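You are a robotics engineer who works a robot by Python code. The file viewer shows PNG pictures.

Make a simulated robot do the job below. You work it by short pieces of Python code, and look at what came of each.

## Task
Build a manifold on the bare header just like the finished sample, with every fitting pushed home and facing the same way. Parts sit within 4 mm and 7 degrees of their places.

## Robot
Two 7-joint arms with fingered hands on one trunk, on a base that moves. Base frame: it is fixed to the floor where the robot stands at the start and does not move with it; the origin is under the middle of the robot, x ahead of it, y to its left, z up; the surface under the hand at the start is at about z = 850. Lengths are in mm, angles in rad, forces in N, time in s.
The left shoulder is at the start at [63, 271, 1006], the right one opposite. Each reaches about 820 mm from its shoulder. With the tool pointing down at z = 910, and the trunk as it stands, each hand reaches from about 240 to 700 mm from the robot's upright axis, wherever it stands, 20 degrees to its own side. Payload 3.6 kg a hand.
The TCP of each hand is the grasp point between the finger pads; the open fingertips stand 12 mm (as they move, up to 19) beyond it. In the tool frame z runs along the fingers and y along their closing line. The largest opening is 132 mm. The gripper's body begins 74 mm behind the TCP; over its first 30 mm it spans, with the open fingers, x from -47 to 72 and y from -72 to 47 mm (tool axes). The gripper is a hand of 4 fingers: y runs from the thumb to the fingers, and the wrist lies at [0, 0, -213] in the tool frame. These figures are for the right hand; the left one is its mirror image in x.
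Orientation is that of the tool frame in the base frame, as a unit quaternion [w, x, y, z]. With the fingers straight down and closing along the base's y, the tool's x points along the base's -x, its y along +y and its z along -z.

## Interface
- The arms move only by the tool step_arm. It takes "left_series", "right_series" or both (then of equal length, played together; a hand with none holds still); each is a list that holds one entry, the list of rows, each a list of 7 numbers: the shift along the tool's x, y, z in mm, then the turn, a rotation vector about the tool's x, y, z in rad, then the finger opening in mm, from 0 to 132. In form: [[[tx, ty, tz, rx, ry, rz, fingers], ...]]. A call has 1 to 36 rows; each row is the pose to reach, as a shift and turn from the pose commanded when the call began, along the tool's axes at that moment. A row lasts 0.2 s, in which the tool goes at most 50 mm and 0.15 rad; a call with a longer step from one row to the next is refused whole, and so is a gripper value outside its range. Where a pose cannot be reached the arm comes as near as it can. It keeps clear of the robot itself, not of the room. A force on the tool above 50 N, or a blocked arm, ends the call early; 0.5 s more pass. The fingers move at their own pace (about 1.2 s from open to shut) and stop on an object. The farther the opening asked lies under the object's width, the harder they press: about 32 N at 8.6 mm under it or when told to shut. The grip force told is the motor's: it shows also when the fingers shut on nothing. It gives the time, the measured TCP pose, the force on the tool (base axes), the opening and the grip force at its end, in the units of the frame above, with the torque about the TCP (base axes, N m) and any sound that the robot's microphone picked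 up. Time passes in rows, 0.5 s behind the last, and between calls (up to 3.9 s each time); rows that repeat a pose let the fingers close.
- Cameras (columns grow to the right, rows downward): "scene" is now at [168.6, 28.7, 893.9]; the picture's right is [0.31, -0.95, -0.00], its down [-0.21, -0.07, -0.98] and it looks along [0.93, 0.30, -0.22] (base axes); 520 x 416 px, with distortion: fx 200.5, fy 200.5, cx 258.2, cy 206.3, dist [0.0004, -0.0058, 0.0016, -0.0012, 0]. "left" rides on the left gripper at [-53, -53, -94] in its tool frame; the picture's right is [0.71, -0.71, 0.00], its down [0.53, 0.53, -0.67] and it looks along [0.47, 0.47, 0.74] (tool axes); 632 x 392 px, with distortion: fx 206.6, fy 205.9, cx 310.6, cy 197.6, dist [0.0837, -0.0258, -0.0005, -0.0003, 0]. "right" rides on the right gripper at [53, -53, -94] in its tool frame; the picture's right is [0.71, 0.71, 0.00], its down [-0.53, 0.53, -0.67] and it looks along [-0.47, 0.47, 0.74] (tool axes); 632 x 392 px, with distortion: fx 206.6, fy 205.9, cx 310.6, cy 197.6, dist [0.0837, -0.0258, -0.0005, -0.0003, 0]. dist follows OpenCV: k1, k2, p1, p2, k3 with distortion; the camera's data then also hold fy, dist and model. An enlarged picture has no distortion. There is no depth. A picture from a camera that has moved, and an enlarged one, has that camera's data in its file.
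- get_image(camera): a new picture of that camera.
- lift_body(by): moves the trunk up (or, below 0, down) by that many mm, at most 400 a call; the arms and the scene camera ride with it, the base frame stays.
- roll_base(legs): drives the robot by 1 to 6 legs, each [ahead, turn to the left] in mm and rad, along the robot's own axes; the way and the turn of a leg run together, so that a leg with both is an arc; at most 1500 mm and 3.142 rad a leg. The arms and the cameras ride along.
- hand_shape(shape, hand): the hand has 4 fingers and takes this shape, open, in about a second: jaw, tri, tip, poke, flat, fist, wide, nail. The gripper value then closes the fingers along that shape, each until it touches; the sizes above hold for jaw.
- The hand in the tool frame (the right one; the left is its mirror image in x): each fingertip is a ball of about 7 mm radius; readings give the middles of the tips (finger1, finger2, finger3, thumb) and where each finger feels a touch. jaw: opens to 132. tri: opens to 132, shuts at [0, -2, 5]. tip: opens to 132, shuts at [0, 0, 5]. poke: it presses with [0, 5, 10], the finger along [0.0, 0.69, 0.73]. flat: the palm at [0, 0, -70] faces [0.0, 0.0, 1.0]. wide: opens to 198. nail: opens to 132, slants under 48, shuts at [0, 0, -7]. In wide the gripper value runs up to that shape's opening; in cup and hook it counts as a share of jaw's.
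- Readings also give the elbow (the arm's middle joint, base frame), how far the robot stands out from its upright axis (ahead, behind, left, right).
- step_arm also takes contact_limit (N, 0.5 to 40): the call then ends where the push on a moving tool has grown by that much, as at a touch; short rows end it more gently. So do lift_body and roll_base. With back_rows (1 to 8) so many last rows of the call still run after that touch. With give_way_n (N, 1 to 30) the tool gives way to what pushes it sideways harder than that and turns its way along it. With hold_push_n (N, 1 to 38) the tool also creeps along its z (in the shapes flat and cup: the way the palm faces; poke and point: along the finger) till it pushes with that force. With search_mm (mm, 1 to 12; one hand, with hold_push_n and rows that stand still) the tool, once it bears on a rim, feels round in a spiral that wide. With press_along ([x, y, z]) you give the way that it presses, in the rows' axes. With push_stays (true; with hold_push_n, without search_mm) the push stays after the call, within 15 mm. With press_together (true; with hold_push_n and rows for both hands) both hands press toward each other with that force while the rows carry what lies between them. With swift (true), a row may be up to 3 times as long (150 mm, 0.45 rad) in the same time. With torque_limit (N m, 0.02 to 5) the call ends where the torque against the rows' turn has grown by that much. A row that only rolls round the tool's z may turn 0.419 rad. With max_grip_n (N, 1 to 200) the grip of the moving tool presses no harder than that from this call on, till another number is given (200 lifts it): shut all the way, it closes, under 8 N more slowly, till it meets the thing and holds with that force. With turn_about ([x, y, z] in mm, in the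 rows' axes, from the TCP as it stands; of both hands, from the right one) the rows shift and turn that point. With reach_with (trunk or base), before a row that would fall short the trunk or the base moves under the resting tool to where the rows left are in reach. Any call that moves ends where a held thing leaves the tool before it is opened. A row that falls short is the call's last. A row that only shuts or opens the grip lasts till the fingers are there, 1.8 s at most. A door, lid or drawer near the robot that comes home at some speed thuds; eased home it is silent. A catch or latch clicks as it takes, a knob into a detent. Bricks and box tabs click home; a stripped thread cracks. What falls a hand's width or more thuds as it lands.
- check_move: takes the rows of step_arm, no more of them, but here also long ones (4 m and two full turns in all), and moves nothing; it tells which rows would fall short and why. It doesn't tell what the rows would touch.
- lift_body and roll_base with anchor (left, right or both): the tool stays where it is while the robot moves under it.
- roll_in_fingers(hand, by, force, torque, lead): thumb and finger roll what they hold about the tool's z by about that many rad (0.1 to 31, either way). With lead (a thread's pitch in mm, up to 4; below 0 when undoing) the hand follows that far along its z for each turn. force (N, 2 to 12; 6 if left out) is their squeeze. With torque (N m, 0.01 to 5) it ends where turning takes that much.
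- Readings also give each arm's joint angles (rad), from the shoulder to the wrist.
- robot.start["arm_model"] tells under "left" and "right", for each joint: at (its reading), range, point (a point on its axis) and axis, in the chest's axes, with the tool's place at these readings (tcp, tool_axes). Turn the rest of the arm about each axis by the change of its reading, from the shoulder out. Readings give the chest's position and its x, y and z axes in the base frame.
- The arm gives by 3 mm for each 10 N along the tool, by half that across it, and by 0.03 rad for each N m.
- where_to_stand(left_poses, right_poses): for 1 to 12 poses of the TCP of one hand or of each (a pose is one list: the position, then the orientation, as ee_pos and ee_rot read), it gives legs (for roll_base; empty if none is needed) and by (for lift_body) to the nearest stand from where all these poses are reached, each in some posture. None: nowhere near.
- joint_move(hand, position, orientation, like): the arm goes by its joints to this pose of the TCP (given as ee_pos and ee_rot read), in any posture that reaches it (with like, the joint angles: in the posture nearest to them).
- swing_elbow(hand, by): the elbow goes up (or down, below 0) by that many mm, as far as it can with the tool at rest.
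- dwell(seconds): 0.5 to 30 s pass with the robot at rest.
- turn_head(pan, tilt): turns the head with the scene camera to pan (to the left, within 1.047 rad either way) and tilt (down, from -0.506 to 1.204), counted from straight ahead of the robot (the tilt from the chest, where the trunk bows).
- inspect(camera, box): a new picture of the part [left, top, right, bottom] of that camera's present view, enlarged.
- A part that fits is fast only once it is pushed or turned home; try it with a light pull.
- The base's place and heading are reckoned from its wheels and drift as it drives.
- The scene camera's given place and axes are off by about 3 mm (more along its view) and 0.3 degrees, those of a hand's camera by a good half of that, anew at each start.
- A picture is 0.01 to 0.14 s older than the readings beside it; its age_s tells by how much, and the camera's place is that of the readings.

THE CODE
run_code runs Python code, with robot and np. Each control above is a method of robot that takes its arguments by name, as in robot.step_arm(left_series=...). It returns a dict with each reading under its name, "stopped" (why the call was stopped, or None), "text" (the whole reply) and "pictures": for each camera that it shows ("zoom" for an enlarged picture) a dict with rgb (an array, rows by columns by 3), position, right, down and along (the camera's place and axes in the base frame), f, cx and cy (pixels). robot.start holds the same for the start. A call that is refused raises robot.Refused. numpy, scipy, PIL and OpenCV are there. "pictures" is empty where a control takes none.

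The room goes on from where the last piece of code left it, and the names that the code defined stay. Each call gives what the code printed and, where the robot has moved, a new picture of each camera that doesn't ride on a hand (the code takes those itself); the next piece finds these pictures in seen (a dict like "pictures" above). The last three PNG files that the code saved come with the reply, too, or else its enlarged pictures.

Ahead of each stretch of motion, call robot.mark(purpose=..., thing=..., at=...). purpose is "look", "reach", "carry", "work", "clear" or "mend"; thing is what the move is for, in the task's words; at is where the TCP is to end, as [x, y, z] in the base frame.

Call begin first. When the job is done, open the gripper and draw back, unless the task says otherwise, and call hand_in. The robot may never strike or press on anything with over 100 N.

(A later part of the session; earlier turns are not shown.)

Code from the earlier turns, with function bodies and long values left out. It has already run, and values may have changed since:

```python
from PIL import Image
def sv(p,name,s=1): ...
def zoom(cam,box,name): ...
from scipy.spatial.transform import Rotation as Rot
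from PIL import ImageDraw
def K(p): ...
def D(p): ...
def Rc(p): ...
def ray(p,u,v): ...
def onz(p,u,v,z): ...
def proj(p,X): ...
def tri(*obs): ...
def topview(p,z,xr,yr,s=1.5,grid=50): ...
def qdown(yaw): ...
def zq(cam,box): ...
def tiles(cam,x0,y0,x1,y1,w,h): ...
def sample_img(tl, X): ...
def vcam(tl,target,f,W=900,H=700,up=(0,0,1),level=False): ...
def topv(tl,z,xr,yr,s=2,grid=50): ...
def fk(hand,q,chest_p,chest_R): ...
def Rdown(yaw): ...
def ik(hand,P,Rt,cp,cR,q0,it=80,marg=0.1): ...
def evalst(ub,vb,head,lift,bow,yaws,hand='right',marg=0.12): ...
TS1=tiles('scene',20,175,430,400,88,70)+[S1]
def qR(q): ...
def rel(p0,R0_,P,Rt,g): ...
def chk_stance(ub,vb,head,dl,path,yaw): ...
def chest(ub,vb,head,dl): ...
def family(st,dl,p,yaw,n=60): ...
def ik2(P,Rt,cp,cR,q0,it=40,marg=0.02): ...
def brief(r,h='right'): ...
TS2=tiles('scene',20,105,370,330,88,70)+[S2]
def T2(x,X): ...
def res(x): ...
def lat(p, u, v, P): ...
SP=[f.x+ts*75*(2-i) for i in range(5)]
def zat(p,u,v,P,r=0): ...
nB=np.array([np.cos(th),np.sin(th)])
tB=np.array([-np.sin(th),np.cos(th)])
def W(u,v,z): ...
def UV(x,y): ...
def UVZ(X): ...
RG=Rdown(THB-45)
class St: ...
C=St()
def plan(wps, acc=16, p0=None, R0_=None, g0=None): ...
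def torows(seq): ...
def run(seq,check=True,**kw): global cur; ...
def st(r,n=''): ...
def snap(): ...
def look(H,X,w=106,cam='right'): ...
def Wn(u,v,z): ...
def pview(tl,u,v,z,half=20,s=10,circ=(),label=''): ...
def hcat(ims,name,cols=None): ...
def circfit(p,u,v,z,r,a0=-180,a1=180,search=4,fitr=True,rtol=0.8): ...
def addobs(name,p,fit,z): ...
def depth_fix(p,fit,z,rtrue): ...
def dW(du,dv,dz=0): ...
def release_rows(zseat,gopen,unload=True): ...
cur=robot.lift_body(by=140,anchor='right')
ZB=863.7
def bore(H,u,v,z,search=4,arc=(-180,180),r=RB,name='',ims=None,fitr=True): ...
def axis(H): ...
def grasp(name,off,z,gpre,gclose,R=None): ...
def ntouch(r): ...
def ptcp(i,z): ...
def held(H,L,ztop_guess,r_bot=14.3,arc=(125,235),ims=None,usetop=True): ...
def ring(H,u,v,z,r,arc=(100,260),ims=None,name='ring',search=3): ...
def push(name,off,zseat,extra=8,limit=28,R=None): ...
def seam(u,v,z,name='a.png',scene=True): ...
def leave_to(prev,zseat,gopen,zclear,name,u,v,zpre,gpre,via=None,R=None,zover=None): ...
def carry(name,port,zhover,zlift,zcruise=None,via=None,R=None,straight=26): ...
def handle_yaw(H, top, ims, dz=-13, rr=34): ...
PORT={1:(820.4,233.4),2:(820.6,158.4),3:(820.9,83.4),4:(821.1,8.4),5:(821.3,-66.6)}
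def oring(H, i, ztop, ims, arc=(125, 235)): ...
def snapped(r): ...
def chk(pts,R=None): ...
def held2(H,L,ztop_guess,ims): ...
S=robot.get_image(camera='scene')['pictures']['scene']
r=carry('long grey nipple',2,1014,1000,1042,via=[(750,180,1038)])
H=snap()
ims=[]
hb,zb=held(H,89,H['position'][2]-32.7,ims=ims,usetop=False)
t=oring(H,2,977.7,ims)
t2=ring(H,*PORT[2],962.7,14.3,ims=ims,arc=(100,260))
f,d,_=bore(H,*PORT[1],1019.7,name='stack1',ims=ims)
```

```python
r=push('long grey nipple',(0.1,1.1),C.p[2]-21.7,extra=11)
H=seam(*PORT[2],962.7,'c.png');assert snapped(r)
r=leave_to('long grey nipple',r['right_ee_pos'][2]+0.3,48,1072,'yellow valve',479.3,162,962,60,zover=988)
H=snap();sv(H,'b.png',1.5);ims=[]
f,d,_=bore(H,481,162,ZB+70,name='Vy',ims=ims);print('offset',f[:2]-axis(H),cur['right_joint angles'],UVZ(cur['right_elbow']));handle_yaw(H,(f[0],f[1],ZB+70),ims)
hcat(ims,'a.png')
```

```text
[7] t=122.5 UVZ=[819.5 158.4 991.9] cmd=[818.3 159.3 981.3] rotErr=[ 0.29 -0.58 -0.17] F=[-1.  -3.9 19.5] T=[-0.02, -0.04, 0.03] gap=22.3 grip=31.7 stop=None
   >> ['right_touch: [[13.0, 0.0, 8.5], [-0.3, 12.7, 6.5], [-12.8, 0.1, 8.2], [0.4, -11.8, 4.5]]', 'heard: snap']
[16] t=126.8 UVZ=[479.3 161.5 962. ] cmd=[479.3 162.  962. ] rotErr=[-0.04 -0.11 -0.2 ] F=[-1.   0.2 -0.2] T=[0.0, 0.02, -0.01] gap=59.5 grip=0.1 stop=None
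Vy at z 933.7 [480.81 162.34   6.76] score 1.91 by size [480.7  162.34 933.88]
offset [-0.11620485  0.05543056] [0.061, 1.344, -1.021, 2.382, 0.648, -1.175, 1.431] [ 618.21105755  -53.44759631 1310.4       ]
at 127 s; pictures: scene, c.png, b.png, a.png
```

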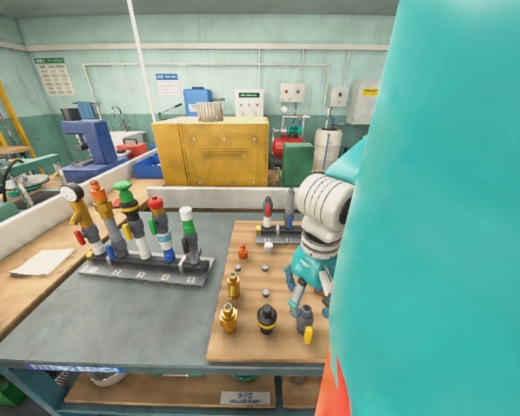

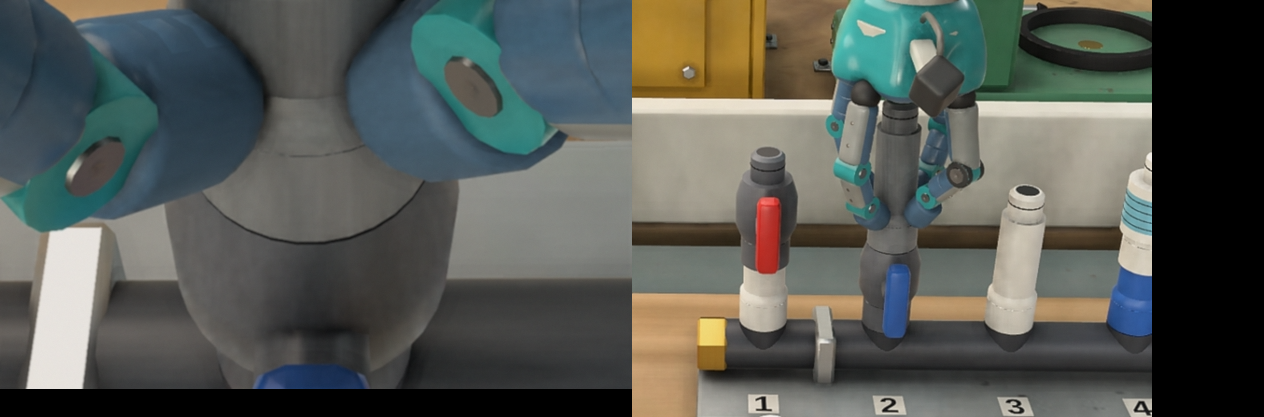

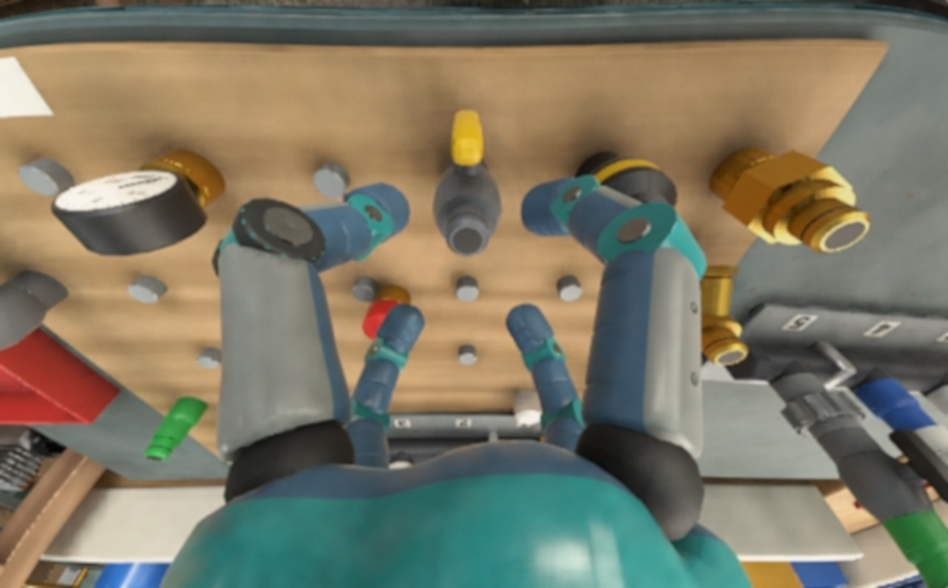

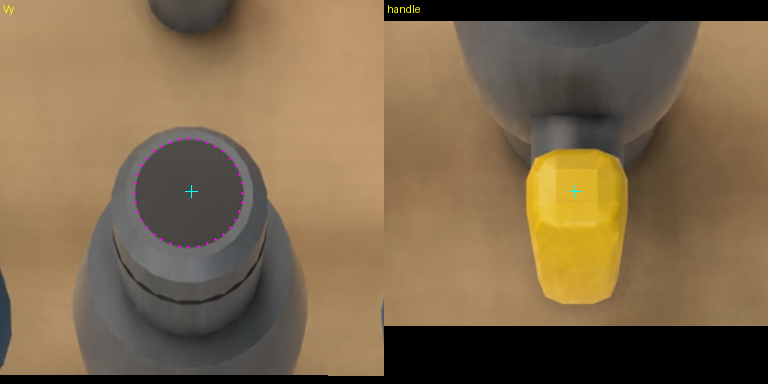

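```python
r=grasp('yellow valve',(-0.1,0.05),902.5,52,18);ZG=r['right_ee_pos'][2]
assert ntouch(r)==4
r=carry('yellow valve',3,1042,985,1068,via=[(720,88,1060)])
H=snap();sv(H,'b.png',1.5)
ims=[];d=held2(H,70,H['position'][2]-60,ims);handle_yaw(H,d,ims);print(axis(H),d)
f2,_,_=bore(H,*PORT[2],1051.7,name='stack2',ims=ims);f4,_,_=bore(H,*PORT[4],1019.7,name='stack4',ims=ims);f1,_,_=bore(H,*PORT[1],1019.7,name='stack1',ims=ims);f5,_,_=bore(H,*PORT[5],1023.7,name='stack5',ims=ims)
hcat(ims,'a.png',3)
S=robot.get_image(camera='scene')['pictures']['scene'];sv(look(S,W(*PORT[3],1000),88,'scene'),'c.png',1.5)
```

```text
[5] t=129.1 UVZ=[479.  160.5 902.3] cmd=[479.2 162.  902.5] rotErr=[-0.04 -0.11 -0.2 ] F=[ 0.6 -0.3 -0.1] T=[0.01, -0.04, 0.03] gap=30.7 grip=32.4 stop=None
   >> ['right_touch: [[18.2, -0.5, 5.1], [0.4, 18.3, 4.9], [-17.8, 0.5, 3.7], [-0.4, -17.2, 3.9]]']
   tips [[20.4, 0.4, 4.4], [-0.9, 21.2, 4.3], [-21.3, -0.1, 3.6], [-0.5, -19.4, 3.9]]
[14] t=132.3 UVZ=[ 818.5   82.9 1042. ] cmd=[ 818.5   83.2 1042. ] rotErr=[ 0.18 -0.18 -0.06] F=[0.6 0.  0.5] T=[-0.01, -0.02, -0.01] gap=31.4 grip=32.8 stop=None
   >> ['right_touch: [[17.0, 0.1, 5.5], [-0.2, 18.0, 5.1], [-17.8, -0.2, 3.3], [-0.1, -17.3, 3.9]]']
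   tips [[20.4, 0.4, 4.4], [0.0, 21.4, 5.2], [-21.3, -0.1, 3.6], [-0.5, -19.4, 3.9]]
held top [ 822.01   83.54 1075.26] score 1.61 rel axis [1.59 0.24] below cam 60.5
[820.4177621   83.29765563] [ 822.01   83.54 1075.26]
stack2 at z 1051.7 [821.39 160.36   6.8 ] score 2.26 by size [ 820.82  159.79 1052.32]
stack4 at z 1019.7 [821.87   8.09   6.91] score 1.53 by size [ 820.08    9.82 1022.39]
stack1 at z 1019.7 [821.28 234.42   6.78] score 1.75 by size [ 820.94  233.75 1020.21]
stack5 at z 1023.7 [821.9  -67.55   6.79] score 2.04 by size [ 821.44  -66.66 1024.36]
at 132 s; pictures: scene, b.png, a.png, c.png
```

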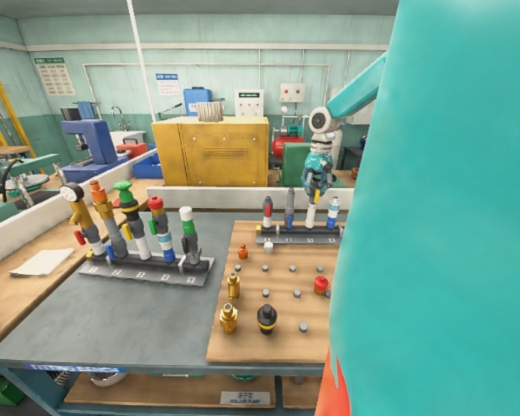

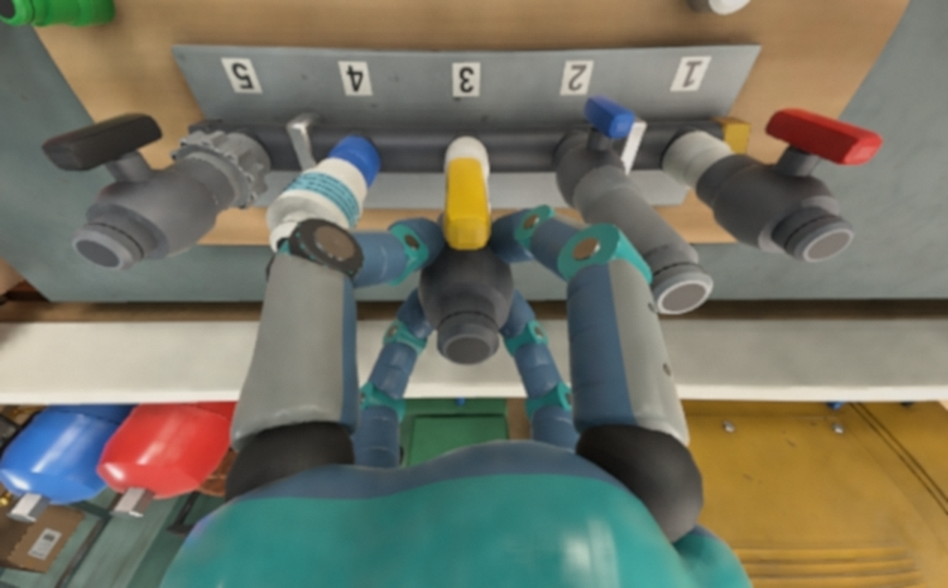

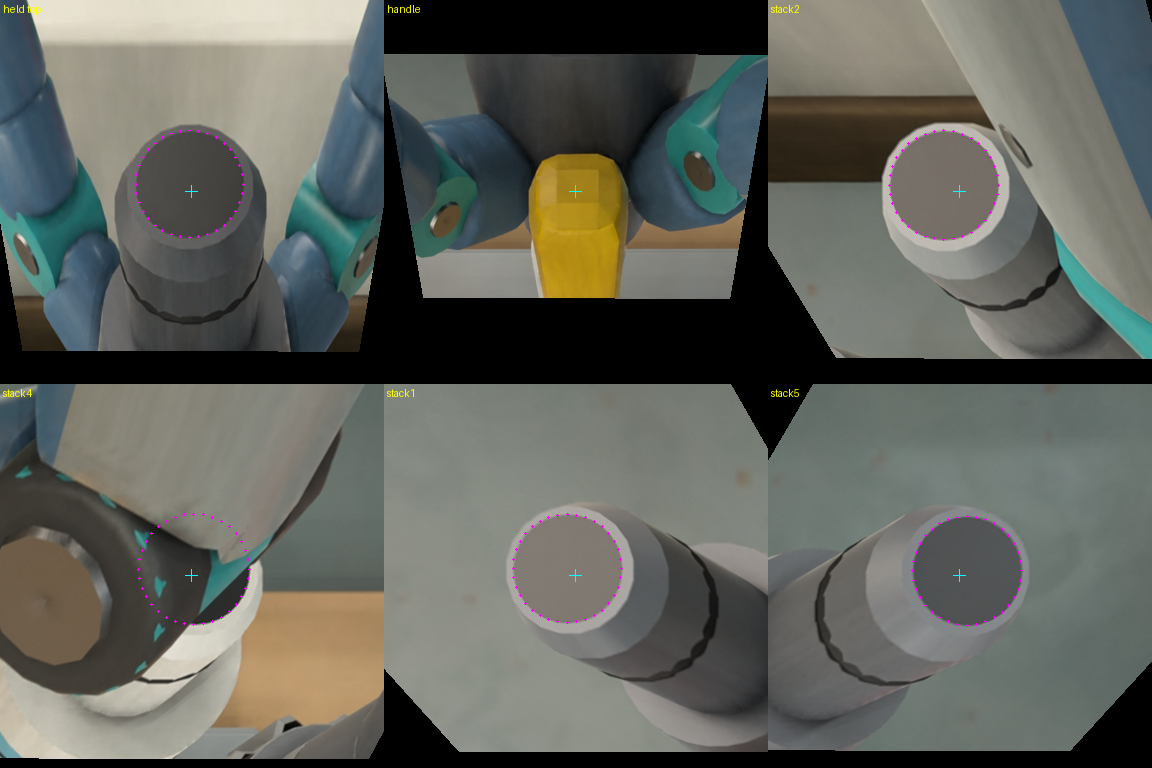

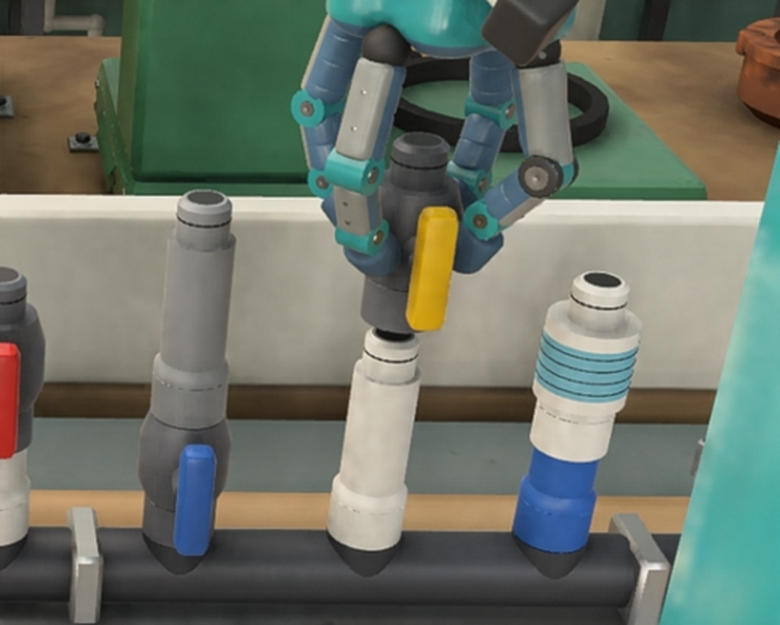

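```python
r=push('yellow valve',(0.6,0.5),C.p[2]-23.3,extra=12);assert snapped(r)
S=robot.get_image(camera='scene')['pictures']['scene'];sv(look(S,W(*PORT[3],1000),88,'scene'),'c.png',1.5)
r=leave_to('yellow valve',r['right_ee_pos'][2]+0.5,54,1072,'green nipple',744,-147,950,54,via=[(740,-20,1075)],zover=1010)
H=snap();sv(H,'b.png',1.5);ims=[]
f,d,_=bore(H,745,-147,ZB+57,name='Gn',ims=ims,search=6);print('offset',f[:2]-axis(H),cur['right_joint angles'],UVZ(cur['right_elbow']))
hcat(ims,'a.png')
```

```text
[7] t=134.2 UVZ=[ 820.4   84.1 1018.6] cmd=[ 819.1   83.7 1006.7] rotErr=[ 0.11 -0.4  -0.06] F=[-4.5 -2.  22.3] T=[-0.02, 0.08, -0.03] gap=32.8 grip=32.0 stop=None
   >> ['right_touch: [[16.7, -0.1, 4.1], [-0.6, 18.4, 4.6], [-17.8, -0.9, 4.1], [-0.5, -16.9, 4.0]]', 'heard: snap']
NOT RUN: right hand would fall short: row 11, 12, 13, 14, 15 (row 11: joint 5 at its end (1 is at the shoulder); short by 4.0 mm and 0.0 rad; another posture of the arm reaches the last pose; with reach_with the robot looks for a place from which the rows are in reach)
Traceback (most recent call last):
  File "code65", line 3, in <module>
    r=leave_to('yellow valve',r['right_ee_pos'][2]+0.5,54,1072,'green nipple',744,-147,950,54,via=[(740,-20,1075)],zover=1010)
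  File "code40", line 9, in leave_to
    if 'every row is in reach' not in t: print('NOT RUN:',t);raise RuntimeError('reach')
                                                             ^^^^^^^^^^^^^^^^^^^^^^^^^^^
RuntimeError: reach
at 134 s; pictures: scene, c.png
```

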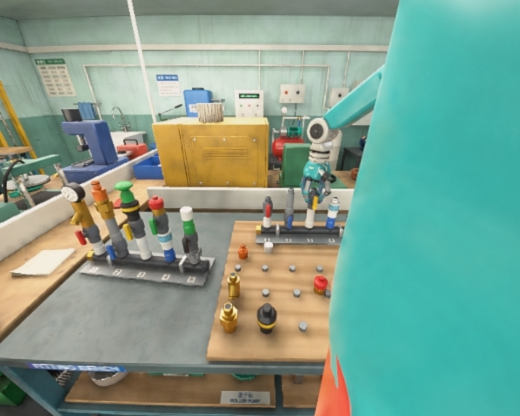

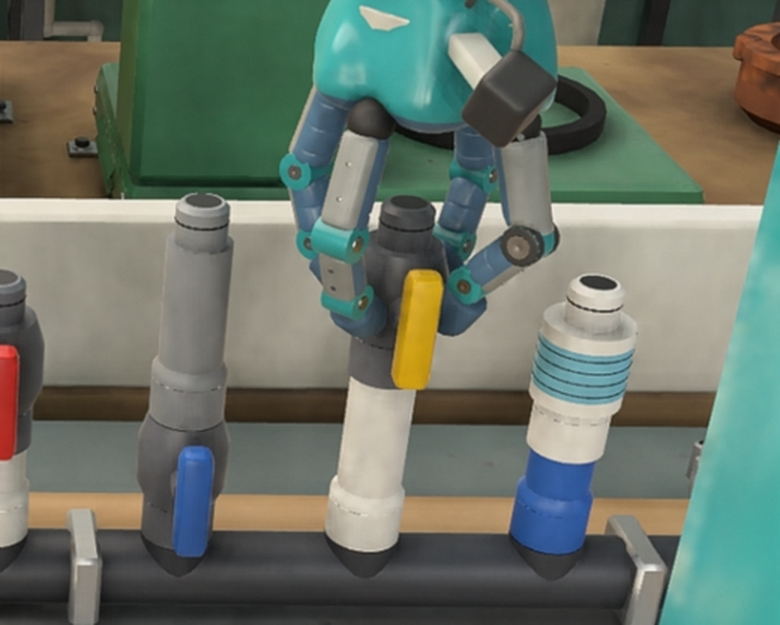

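```python
print(cur['right_joint angles'],UVZ(cur['right_elbow']))
P,rows=release_rows(1019.1,54)
robot.mark(purpose='clear',thing='yellow valve',at=W(770,50,1085).round().tolist())
seq=rows+plan([(P+[0,0,68],None,56,32,(20,30)),(W(765,45,1087),None,54,40)],p0=P,g0=54)
r=run(seq);print(r['right_joint angles'],UVZ(r['right_elbow']))
robot.mark(purpose='reach',thing='green nipple',at=W(765,45,1087).round().tolist())
cur=robot.swing_elbow(hand='right',by=-130);st(cur);print(cur['right_joint angles'],UVZ(cur['right_elbow']))
chk([(744,-140,1010),(744,-147,950),(744,-147,893),(744,-147,1000),(818,-67,1085),(818,-67,1030),(818,-67,1090),(565,-158,990),(565,-158,903),(565,-158,990),(740,-10,1080),(818,8,1090),(818,8,1030),(818,8,1100),(565,322,990),(565,322,900)])
```

```text
[0.171, 1.641, -0.89, 1.361, 1.841, -0.88, -0.024] [ 636.48726674  -50.73463152 1403.2       ]
[8] t=136.9 UVZ=[ 766.2   44.9 1086.8] cmd=[ 765.   45. 1087.] rotErr=[ 0.07 -0.14 -0.06] F=[-0.4  0.5 -0.2] T=[-0.02, -0.02, 0.04] gap=53.2 grip=0.1 stop=None
[0.002, 2.035, -0.949, 1.744, 2.112, -0.651, -0.072] [ 603.03995481  -59.84272269 1520.7       ]
[] t=139.8 UVZ=[ 765.    43.7 1086.5] cmd=[ 765.   45. 1087.] rotErr=[-0.04 -0.11 -0.06] F=[-0.1  0.2 -0.3] T=[-0.01, 0.0, 0.03] gap=53.0 grip=0.1 stop=None
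   >> ['right hand out of reach, approached as far as the arm can: row 1']
[1.768, 2.084, -2.524, 1.721, 1.773, -0.86, 0.037] [ 591.04706171 -102.26324267 1484.5       ]
right hand would fall short: row 1, 2, 3, 4, 8, 9, 10 (row 1: joint 3, 5 at its end (1 is at the shoulder); short by 22.0 mm and 0.0 rad; another posture of the arm reaches the last pose; with reach_with the robot looks for a place from which the rows are in reach)
at 140 s; pictures: scene
```

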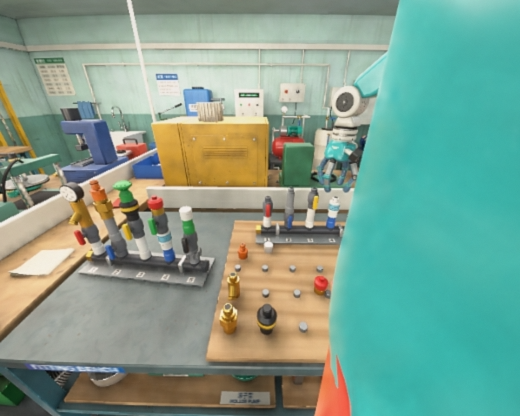

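```python
robot.mark(purpose='reach',thing='brass Y-strainer',at=W(564,321,965).round().tolist())
seq=plan([(W(564,321,1010),None,60,46,(60,40)),(W(564,321,965),None,60,25)])
r=run(seq);print(r['right_joint angles'],UVZ(r['right_elbow']))
cpN=np.array(r['chest position']);cRN=np.array(r['chest axes']).T
q=np.array(r['right_joint angles'])
# follow the elbow's circle downward in the model
for k in range(40):
    p,R,pts,ax=fk('right',q,cpN,cRN);J=np.vstack([np.cross(ax,p-pts).T/300,ax.T]);n=np.linalg.svd(J)[2][-1]
    if fk('right',q+0.01*n,cpN,cRN)[2][3][2]>pts[3][2]: n=-n
    if k%4==0: print(q.round(2),UVZ(pts[3]).round())
    q,_,_=ik2(p,R,cpN,cRN,q+0.1*n,marg=0)
```

```text
[12] t=142.5 UVZ=[563.7 320.3 966.2] cmd=[564. 321. 965.] rotErr=[-0.04 -0.11 -0.06] F=[-0.3  0.6  0.6] T=[-0.02, 0.0, -0.02] gap=57.7 grip=0.1 stop=None
[1.25, 1.148, -2.019, 1.923, 1.197, -0.749, 1.454] [ 657.54670068  152.94784255 1397.3       ]
[ 1.25  1.15 -2.02  1.92  1.2  -0.75  1.45] [ 658.  156. 1398.]
[ 1.04  1.2  -1.73  1.93  1.16 -0.9   1.37] [ 661.  123. 1368.]
[ 0.82  1.2  -1.44  1.93  1.12 -1.05  1.29] [ 657.   95. 1335.]
[ 0.61  1.16 -1.16  1.92  1.07 -1.19  1.21] [ 647.   70. 1299.]
[ 0.42  1.07 -0.88  1.92  0.99 -1.35  1.11] [ 628.   50. 1259.]
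[ 0.26  0.93 -0.63  1.91  0.89 -1.51  0.99] [ 599.   36. 1215.]
[ 0.15  0.75 -0.41  1.9   0.75 -1.67  0.84] [ 559.   32. 1172.]
[ 0.09  0.56 -0.22  1.9   0.58 -1.81  0.66] [ 512.   40. 1136.]
[ 0.06  0.35 -0.06  1.9   0.38 -1.91  0.46] [ 463.   59. 1110.]
[ 0.06  0.16  0.1   1.9   0.16 -1.96  0.24] [ 416.   87. 1095.]
at 143 s; pictures: scene
```

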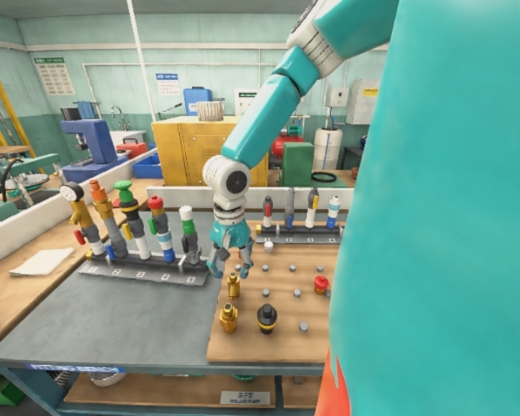

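```python
cur=robot.swing_elbow(hand='right',by=-205);st(cur);print(cur['right_joint angles'],UVZ(cur['right_elbow']))
H=snap();sv(H,'b.png',1.5);ims=[]
f,d,_=bore(H,565.5,322,ZB+70,name='Y',ims=ims);print('offset',f[:2]-axis(H))
p=look(H,W(565-25,322,ZB+30));ims.append(pview([p],f[0]-28,f[1],ZB+30,half=24,s=8,label='branch'))
hcat(ims,'a.png')
chk([(564,321,880),(564,321,990),(818,233,1075),(818,233,1010),(818,233,1100),(750,100,1100),(744,-140,1010),(744,-147,893),(744,-147,1000),(818,-67,1085),(818,-67,1030),(818,-67,1090),(565,-158,990),(565,-158,903),(565,-158,990),(740,-10,1080),(818,8,1090),(818,8,1030),(818,8,1100),(480,322,990),(480,322,900)])
v=vcam(TS1,W(560,322,895),3000,600,600,level=True);v2=vcam(TS2,[*SP[0],1020],4500,600,600,level=True)
hcat([Image.fromarray(v['rgb']),Image.fromarray(v2['rgb'])],'c.png')
```

```text
[] t=145.0 UVZ=[564.1 320.  966. ] cmd=[564. 321. 965.] rotErr=[ 0.    0.   -0.06] F=[-0.3  0.5 -0.1] T=[0.01, -0.01, 0.0] gap=57.7 grip=0.2 stop=None
[0.185, 0.826, -0.492, 1.902, 0.808, -1.607, 0.897] [ 574.14417719   31.02660126 1189.4       ]
Y at z 933.7 [566.86 322.67   6.81] score 2.82 by size [566.19 322.65 934.81]
offset [0.40441125 1.38702023]
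every row is in reach
at 145 s; pictures: scene, b.png, a.png, c.png
```

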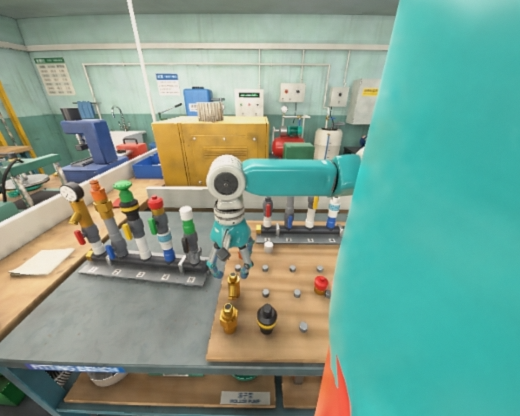

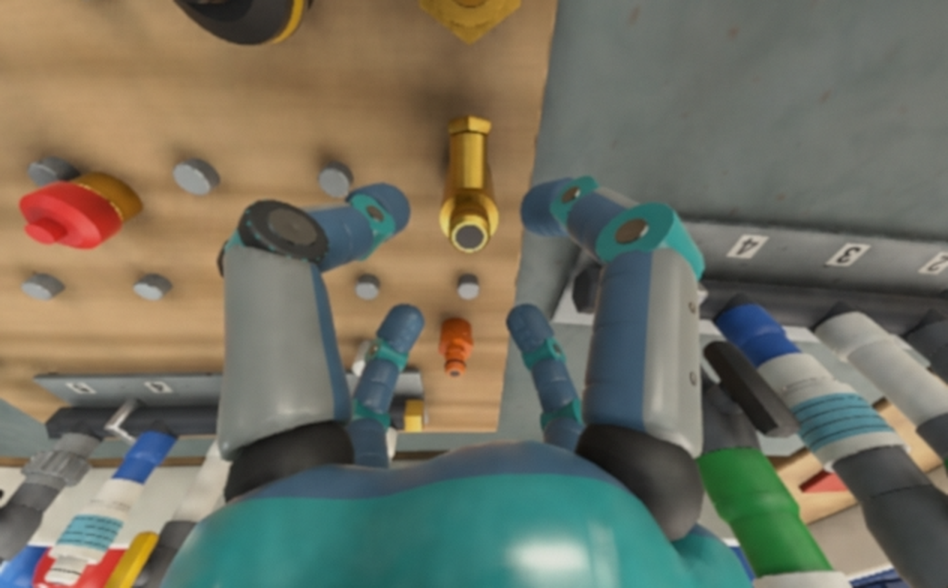

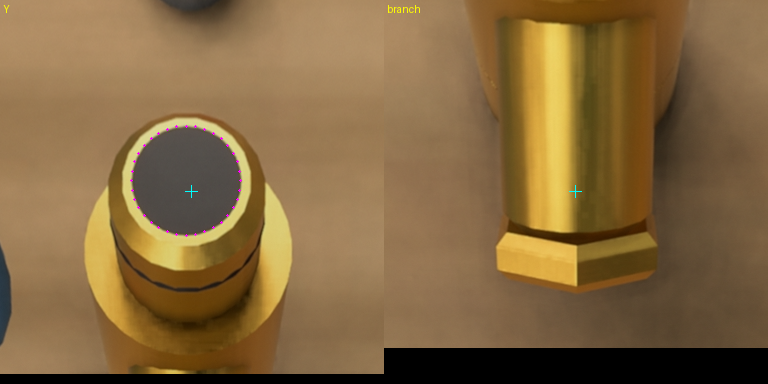

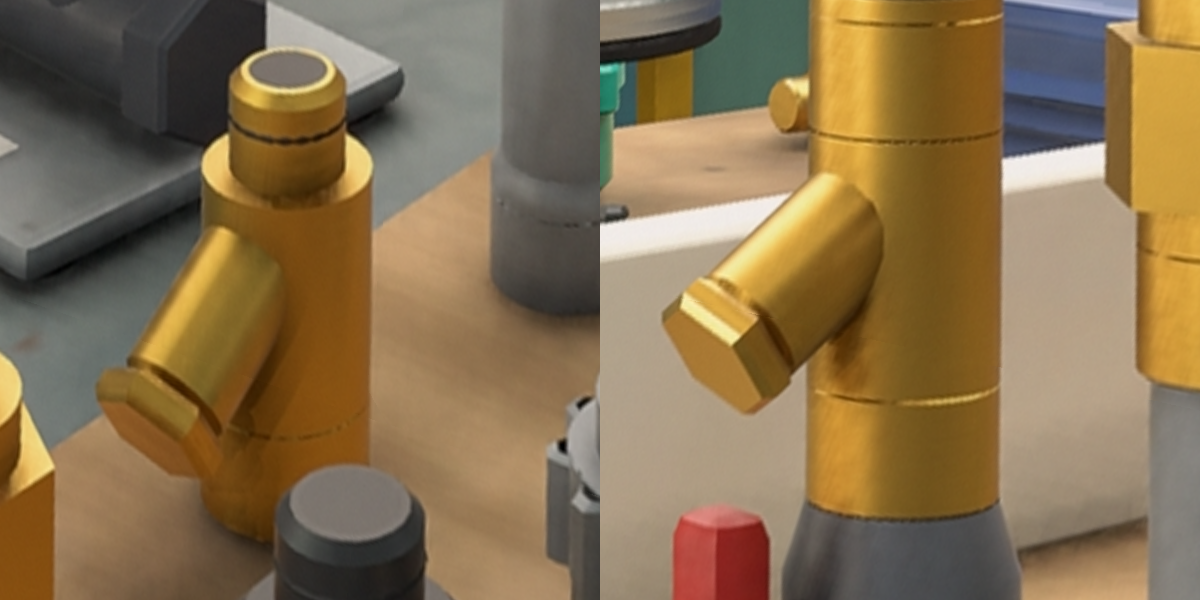

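```python
r=grasp('brass Y-strainer',(0.1,1.3),881,54,13);ZG=r['right_ee_pos'][2]
assert ntouch(r)==4
r=carry('brass Y-strainer',1,1044,990,1070);print(r['right_joint angles'])
H=snap();sv(H,'b.png',1.5)
ims=[];ax=axis(H);cz=H['position'][2]
d=held2(H,70,cz-39,ims)
p=look(H,W(ax[0]-25,ax[1],d[2]-40));ims.append(pview([p],ax[0]-28,ax[1],d[2]-40,half=24,s=8,label='branch'))
f2,_,_=bore(H,*PORT[2],1051.7,name='stack2',ims=ims);f3,_,_=bore(H,*PORT[3],1051.7,name='stack3',ims=ims)
t=ring(H,*PORT[1],907.7,14.3,arc=(130,230),ims=ims,name='p1 seam',search=2)
print(ax);hcat(ims,'a.png',3)
S=robot.get_image(camera='scene')['pictures']['scene'];sv(look(S,W(*PORT[1],1020),88,'scene'),'c.png',1.5)
```

```text
[6] t=147.9 UVZ=[564.1 322.7 880.6] cmd=[564.1 322.3 881. ] rotErr=[ 0.07 -0.14 -0.06] F=[-0.2  0.5  0.3] T=[0.0, -0.01, 0.0] gap=24.1 grip=32.1 stop=None
   >> ['right_touch: [[16.2, 0.6, 5.4], [1.4, 16.2, 5.2], [-12.9, 1.0, 4.5], [1.0, -13.7, 4.3]]']
   tips [[19.3, 0.2, 4.2], [0.2, 18.9, 5.3], [-16.0, -0.5, 3.8], [-0.3, -15.9, 4.4]]
[13] t=151.0 UVZ=[ 818.   231.6 1043.2] cmd=[ 818.   233.2 1044. ] rotErr=[-0.04 -0.11 -0.06] F=[-0.4 -0.1 -1.8] T=[-0.03, -0.03, 0.01] gap=23.8 grip=32.2 stop=None
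   >> ['right_touch: [[16.0, 1.0, 5.1], [1.0, 16.5, 5.7], [-12.8, 0.9, 3.9], [0.5, -13.3, 3.2]]']
   tips [[19.3, 0.2, 4.2], [0.2, 18.9, 5.3], [-16.0, -0.5, 3.8], [-0.3, -15.9, 4.4]]
[0.279, 1.14, -0.213, 1.288, 1.161, -1.527, 0.18]
held top [ 817.76  238.29 1099.04] score 2.23 rel axis [-2.2   4.38] below cam 37.6
stack2 at z 1051.7 [821.25 159.3    6.76] score 2.37 by size [ 821.14  159.41 1051.83]
stack3 at z 1051.7 [821.66  83.47   6.75] score 1.99 by size [ 821.66   83.47 1051.7 ]
p1 seam 907.7 [820.85 233.41  14.3 ] 0.79
[819.96293993 233.91237316]
at 151 s; pictures: scene, b.png, a.png, c.png
```

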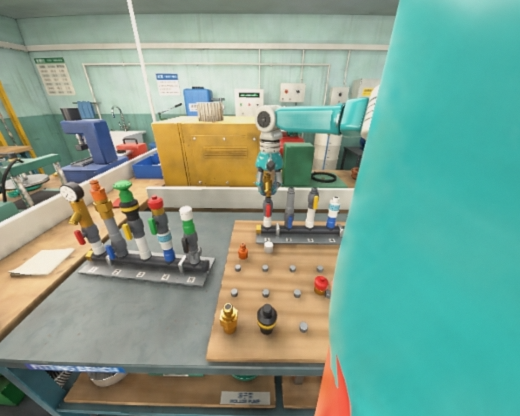

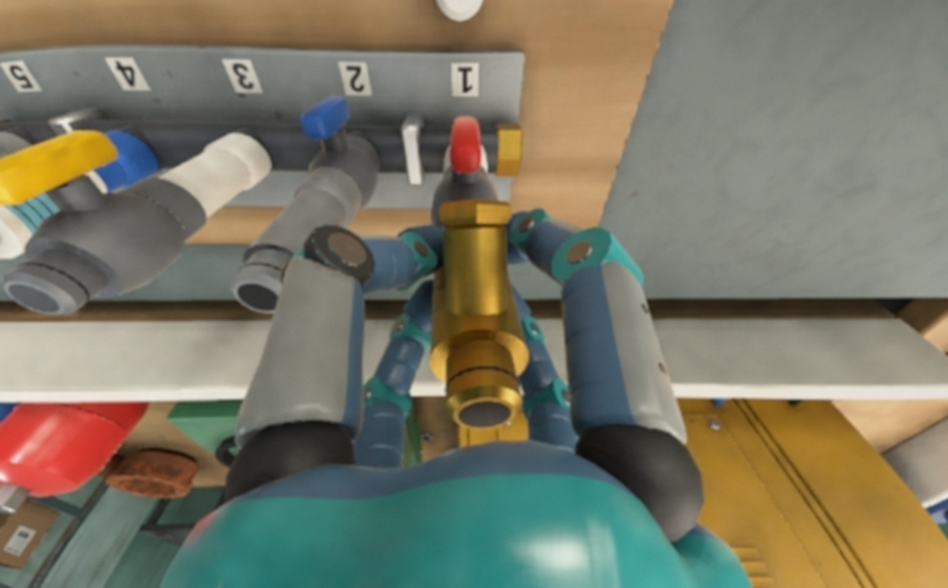

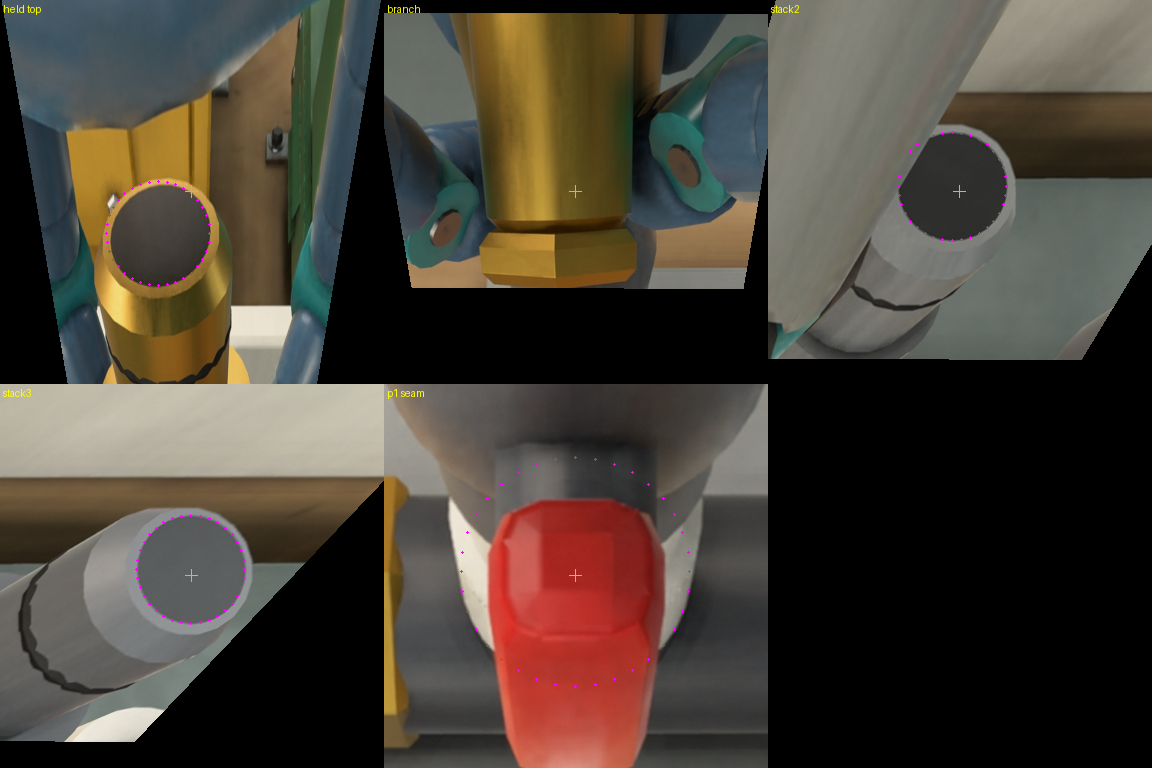

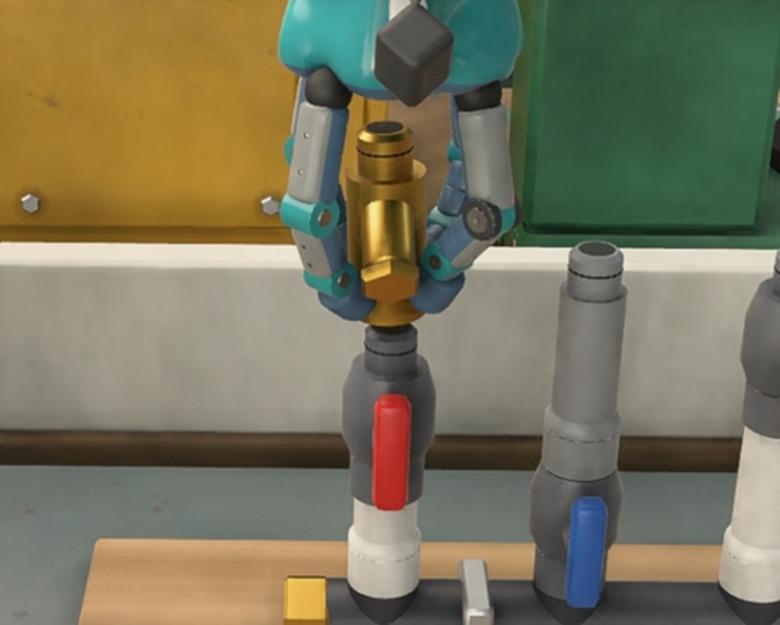

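```python
p=look(S,W(*PORT[1],1030),60,'scene');v=vcam([p],W(*PORT[1],1045),6500,800,1000,level=True)
im=Image.fromarray(v['rgb']);dd=ImageDraw.Draw(im)
for x in range(0,800,20): dd.line([(x,0),(x,8 if x%100 else 20)],fill='cyan')
im.save('c.png');print(6500/np.linalg.norm((W(*PORT[1],0)-v['position'])[:2]))
p=look(H,W(ax[0]-8,ax[1],1025));sv(p,'a.png',1.5)
```

```text
10.803455297297141
at 151 s; pictures: c.png, a.png
```

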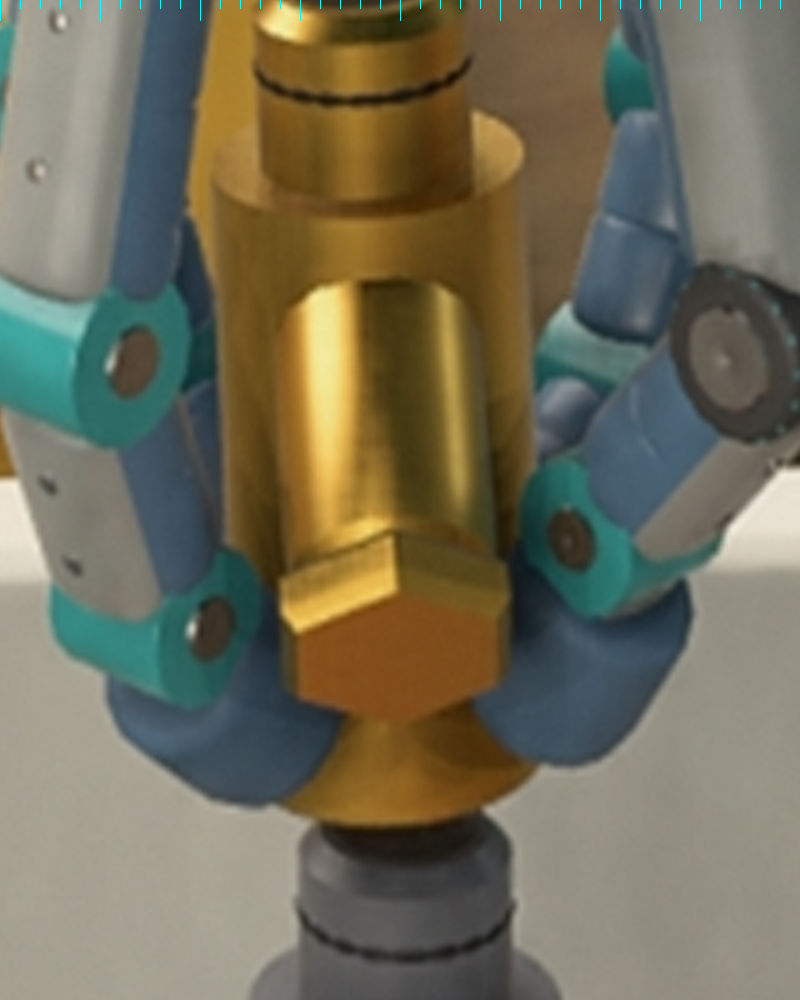

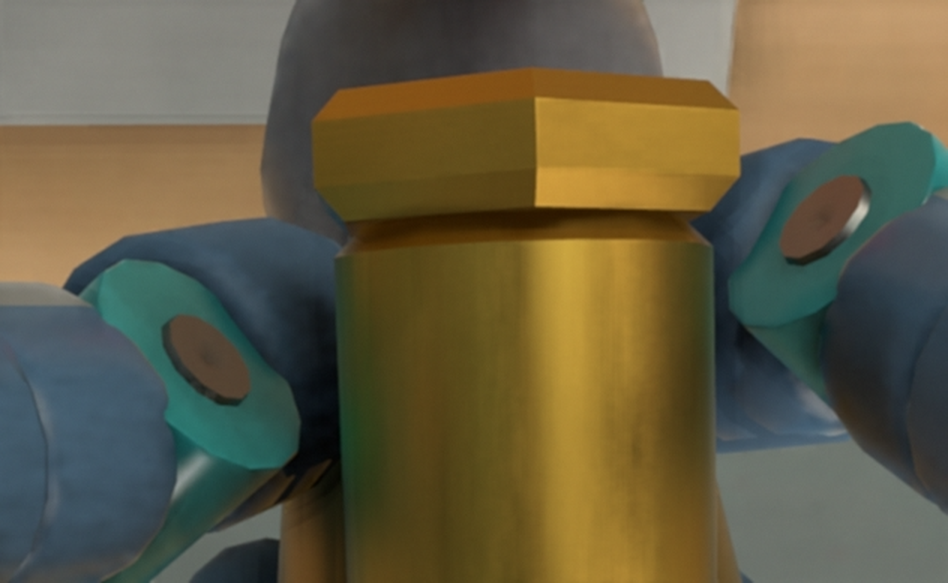

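```python
def tilt(du,dv,R=None):  # turn the tool so that a point 1 mm above the TCP moves by (du,dv)
    return Rot.from_rotvec(np.r_[du*tB-dv*nB,0]).as_matrix()@(C.R if R is None else R)
r=push('brass Y-strainer',(0.7,-2.3),C.p[2]-24.3,extra=12,R=tilt(0.025,-0.038))
H=snap();sv(H,'b.png',1.5)
S=robot.get_image(camera='scene')['pictures']['scene'];sv(look(S,W(*PORT[1],1020),88,'scene'),'c.png',1.5)
```

```text
[7] t=153.0 UVZ=[ 819.8  231.1 1019.9] cmd=[ 818.7  230.9 1007.7] rotErr=[ 0.55 -0.38 -0.11] F=[-0.7 -2.4 18.5] T=[-0.02, 0.01, 0.0] gap=24.1 grip=31.9 stop=None
   >> ['right_touch: [[15.5, 1.3, 5.2], [1.4, 16.1, 4.9], [-13.1, 0.5, 3.9], [0.8, -13.0, 4.6]]', 'heard: snap']
at 153 s; pictures: scene, b.png, c.png
```

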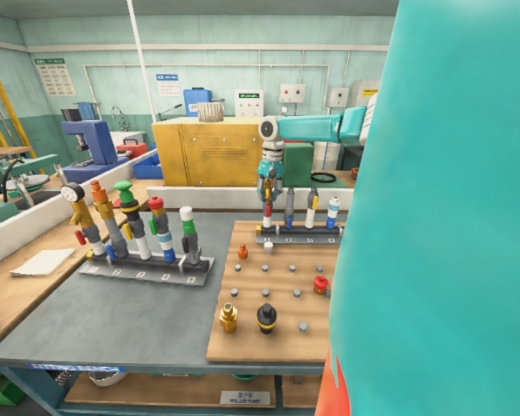

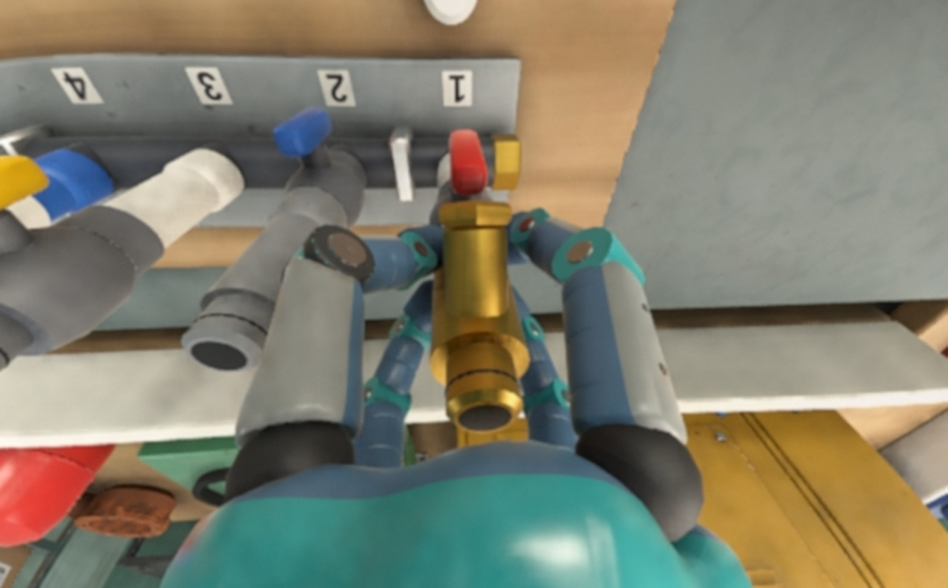

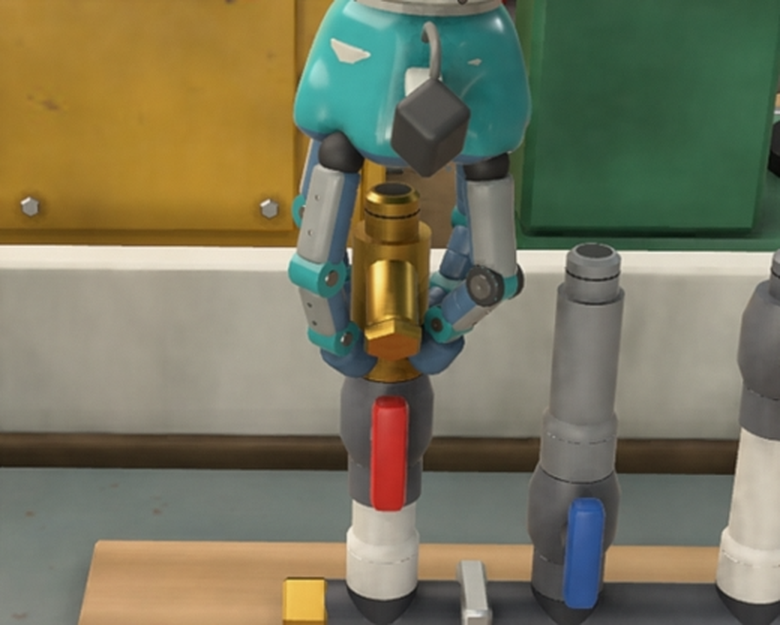

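```python
r=leave_to('brass Y-strainer',1020.2,60,1096,'brass hex valve',479,321.5,962,62,R=RG,zover=1000)
H=snap();sv(H,'b.png',1.5);ims=[]
f,d,_=bore(H,481,322,ZB+70,name='hex',ims=ims);print('offset',f[:2]-axis(H),cur['right_joint angles'],UVZ(cur['right_elbow']))
p=look(H,W(481,322,ZB+45));ims.append(pview([p],f[0],f[1],ZB+46,half=24,s=8,label='hex top',circ=[(f[0],f[1],19.5)]))
hcat(ims,'a.png')
```

```text
[16] t=157.7 UVZ=[477.3 321.4 961.8] cmd=[479.  321.5 962. ] rotErr=[0.29 0.15 0.05] F=[-0.  -0.7 -0.2] T=[0.02, -0.01, -0.01] gap=63.2 grip=0.1 stop=None
hex at z 933.7 [479.85 322.38   6.7 ] score 2.86 by size [480.42 322.39 932.8 ]
offset [-0.12643229  1.022875  ] [0.175, 0.737, -0.641, 2.061, 0.689, -1.674, 1.108] [ 551.06831865   41.94057179 1167.5       ]
at 158 s; pictures: scene, b.png, a.png
```

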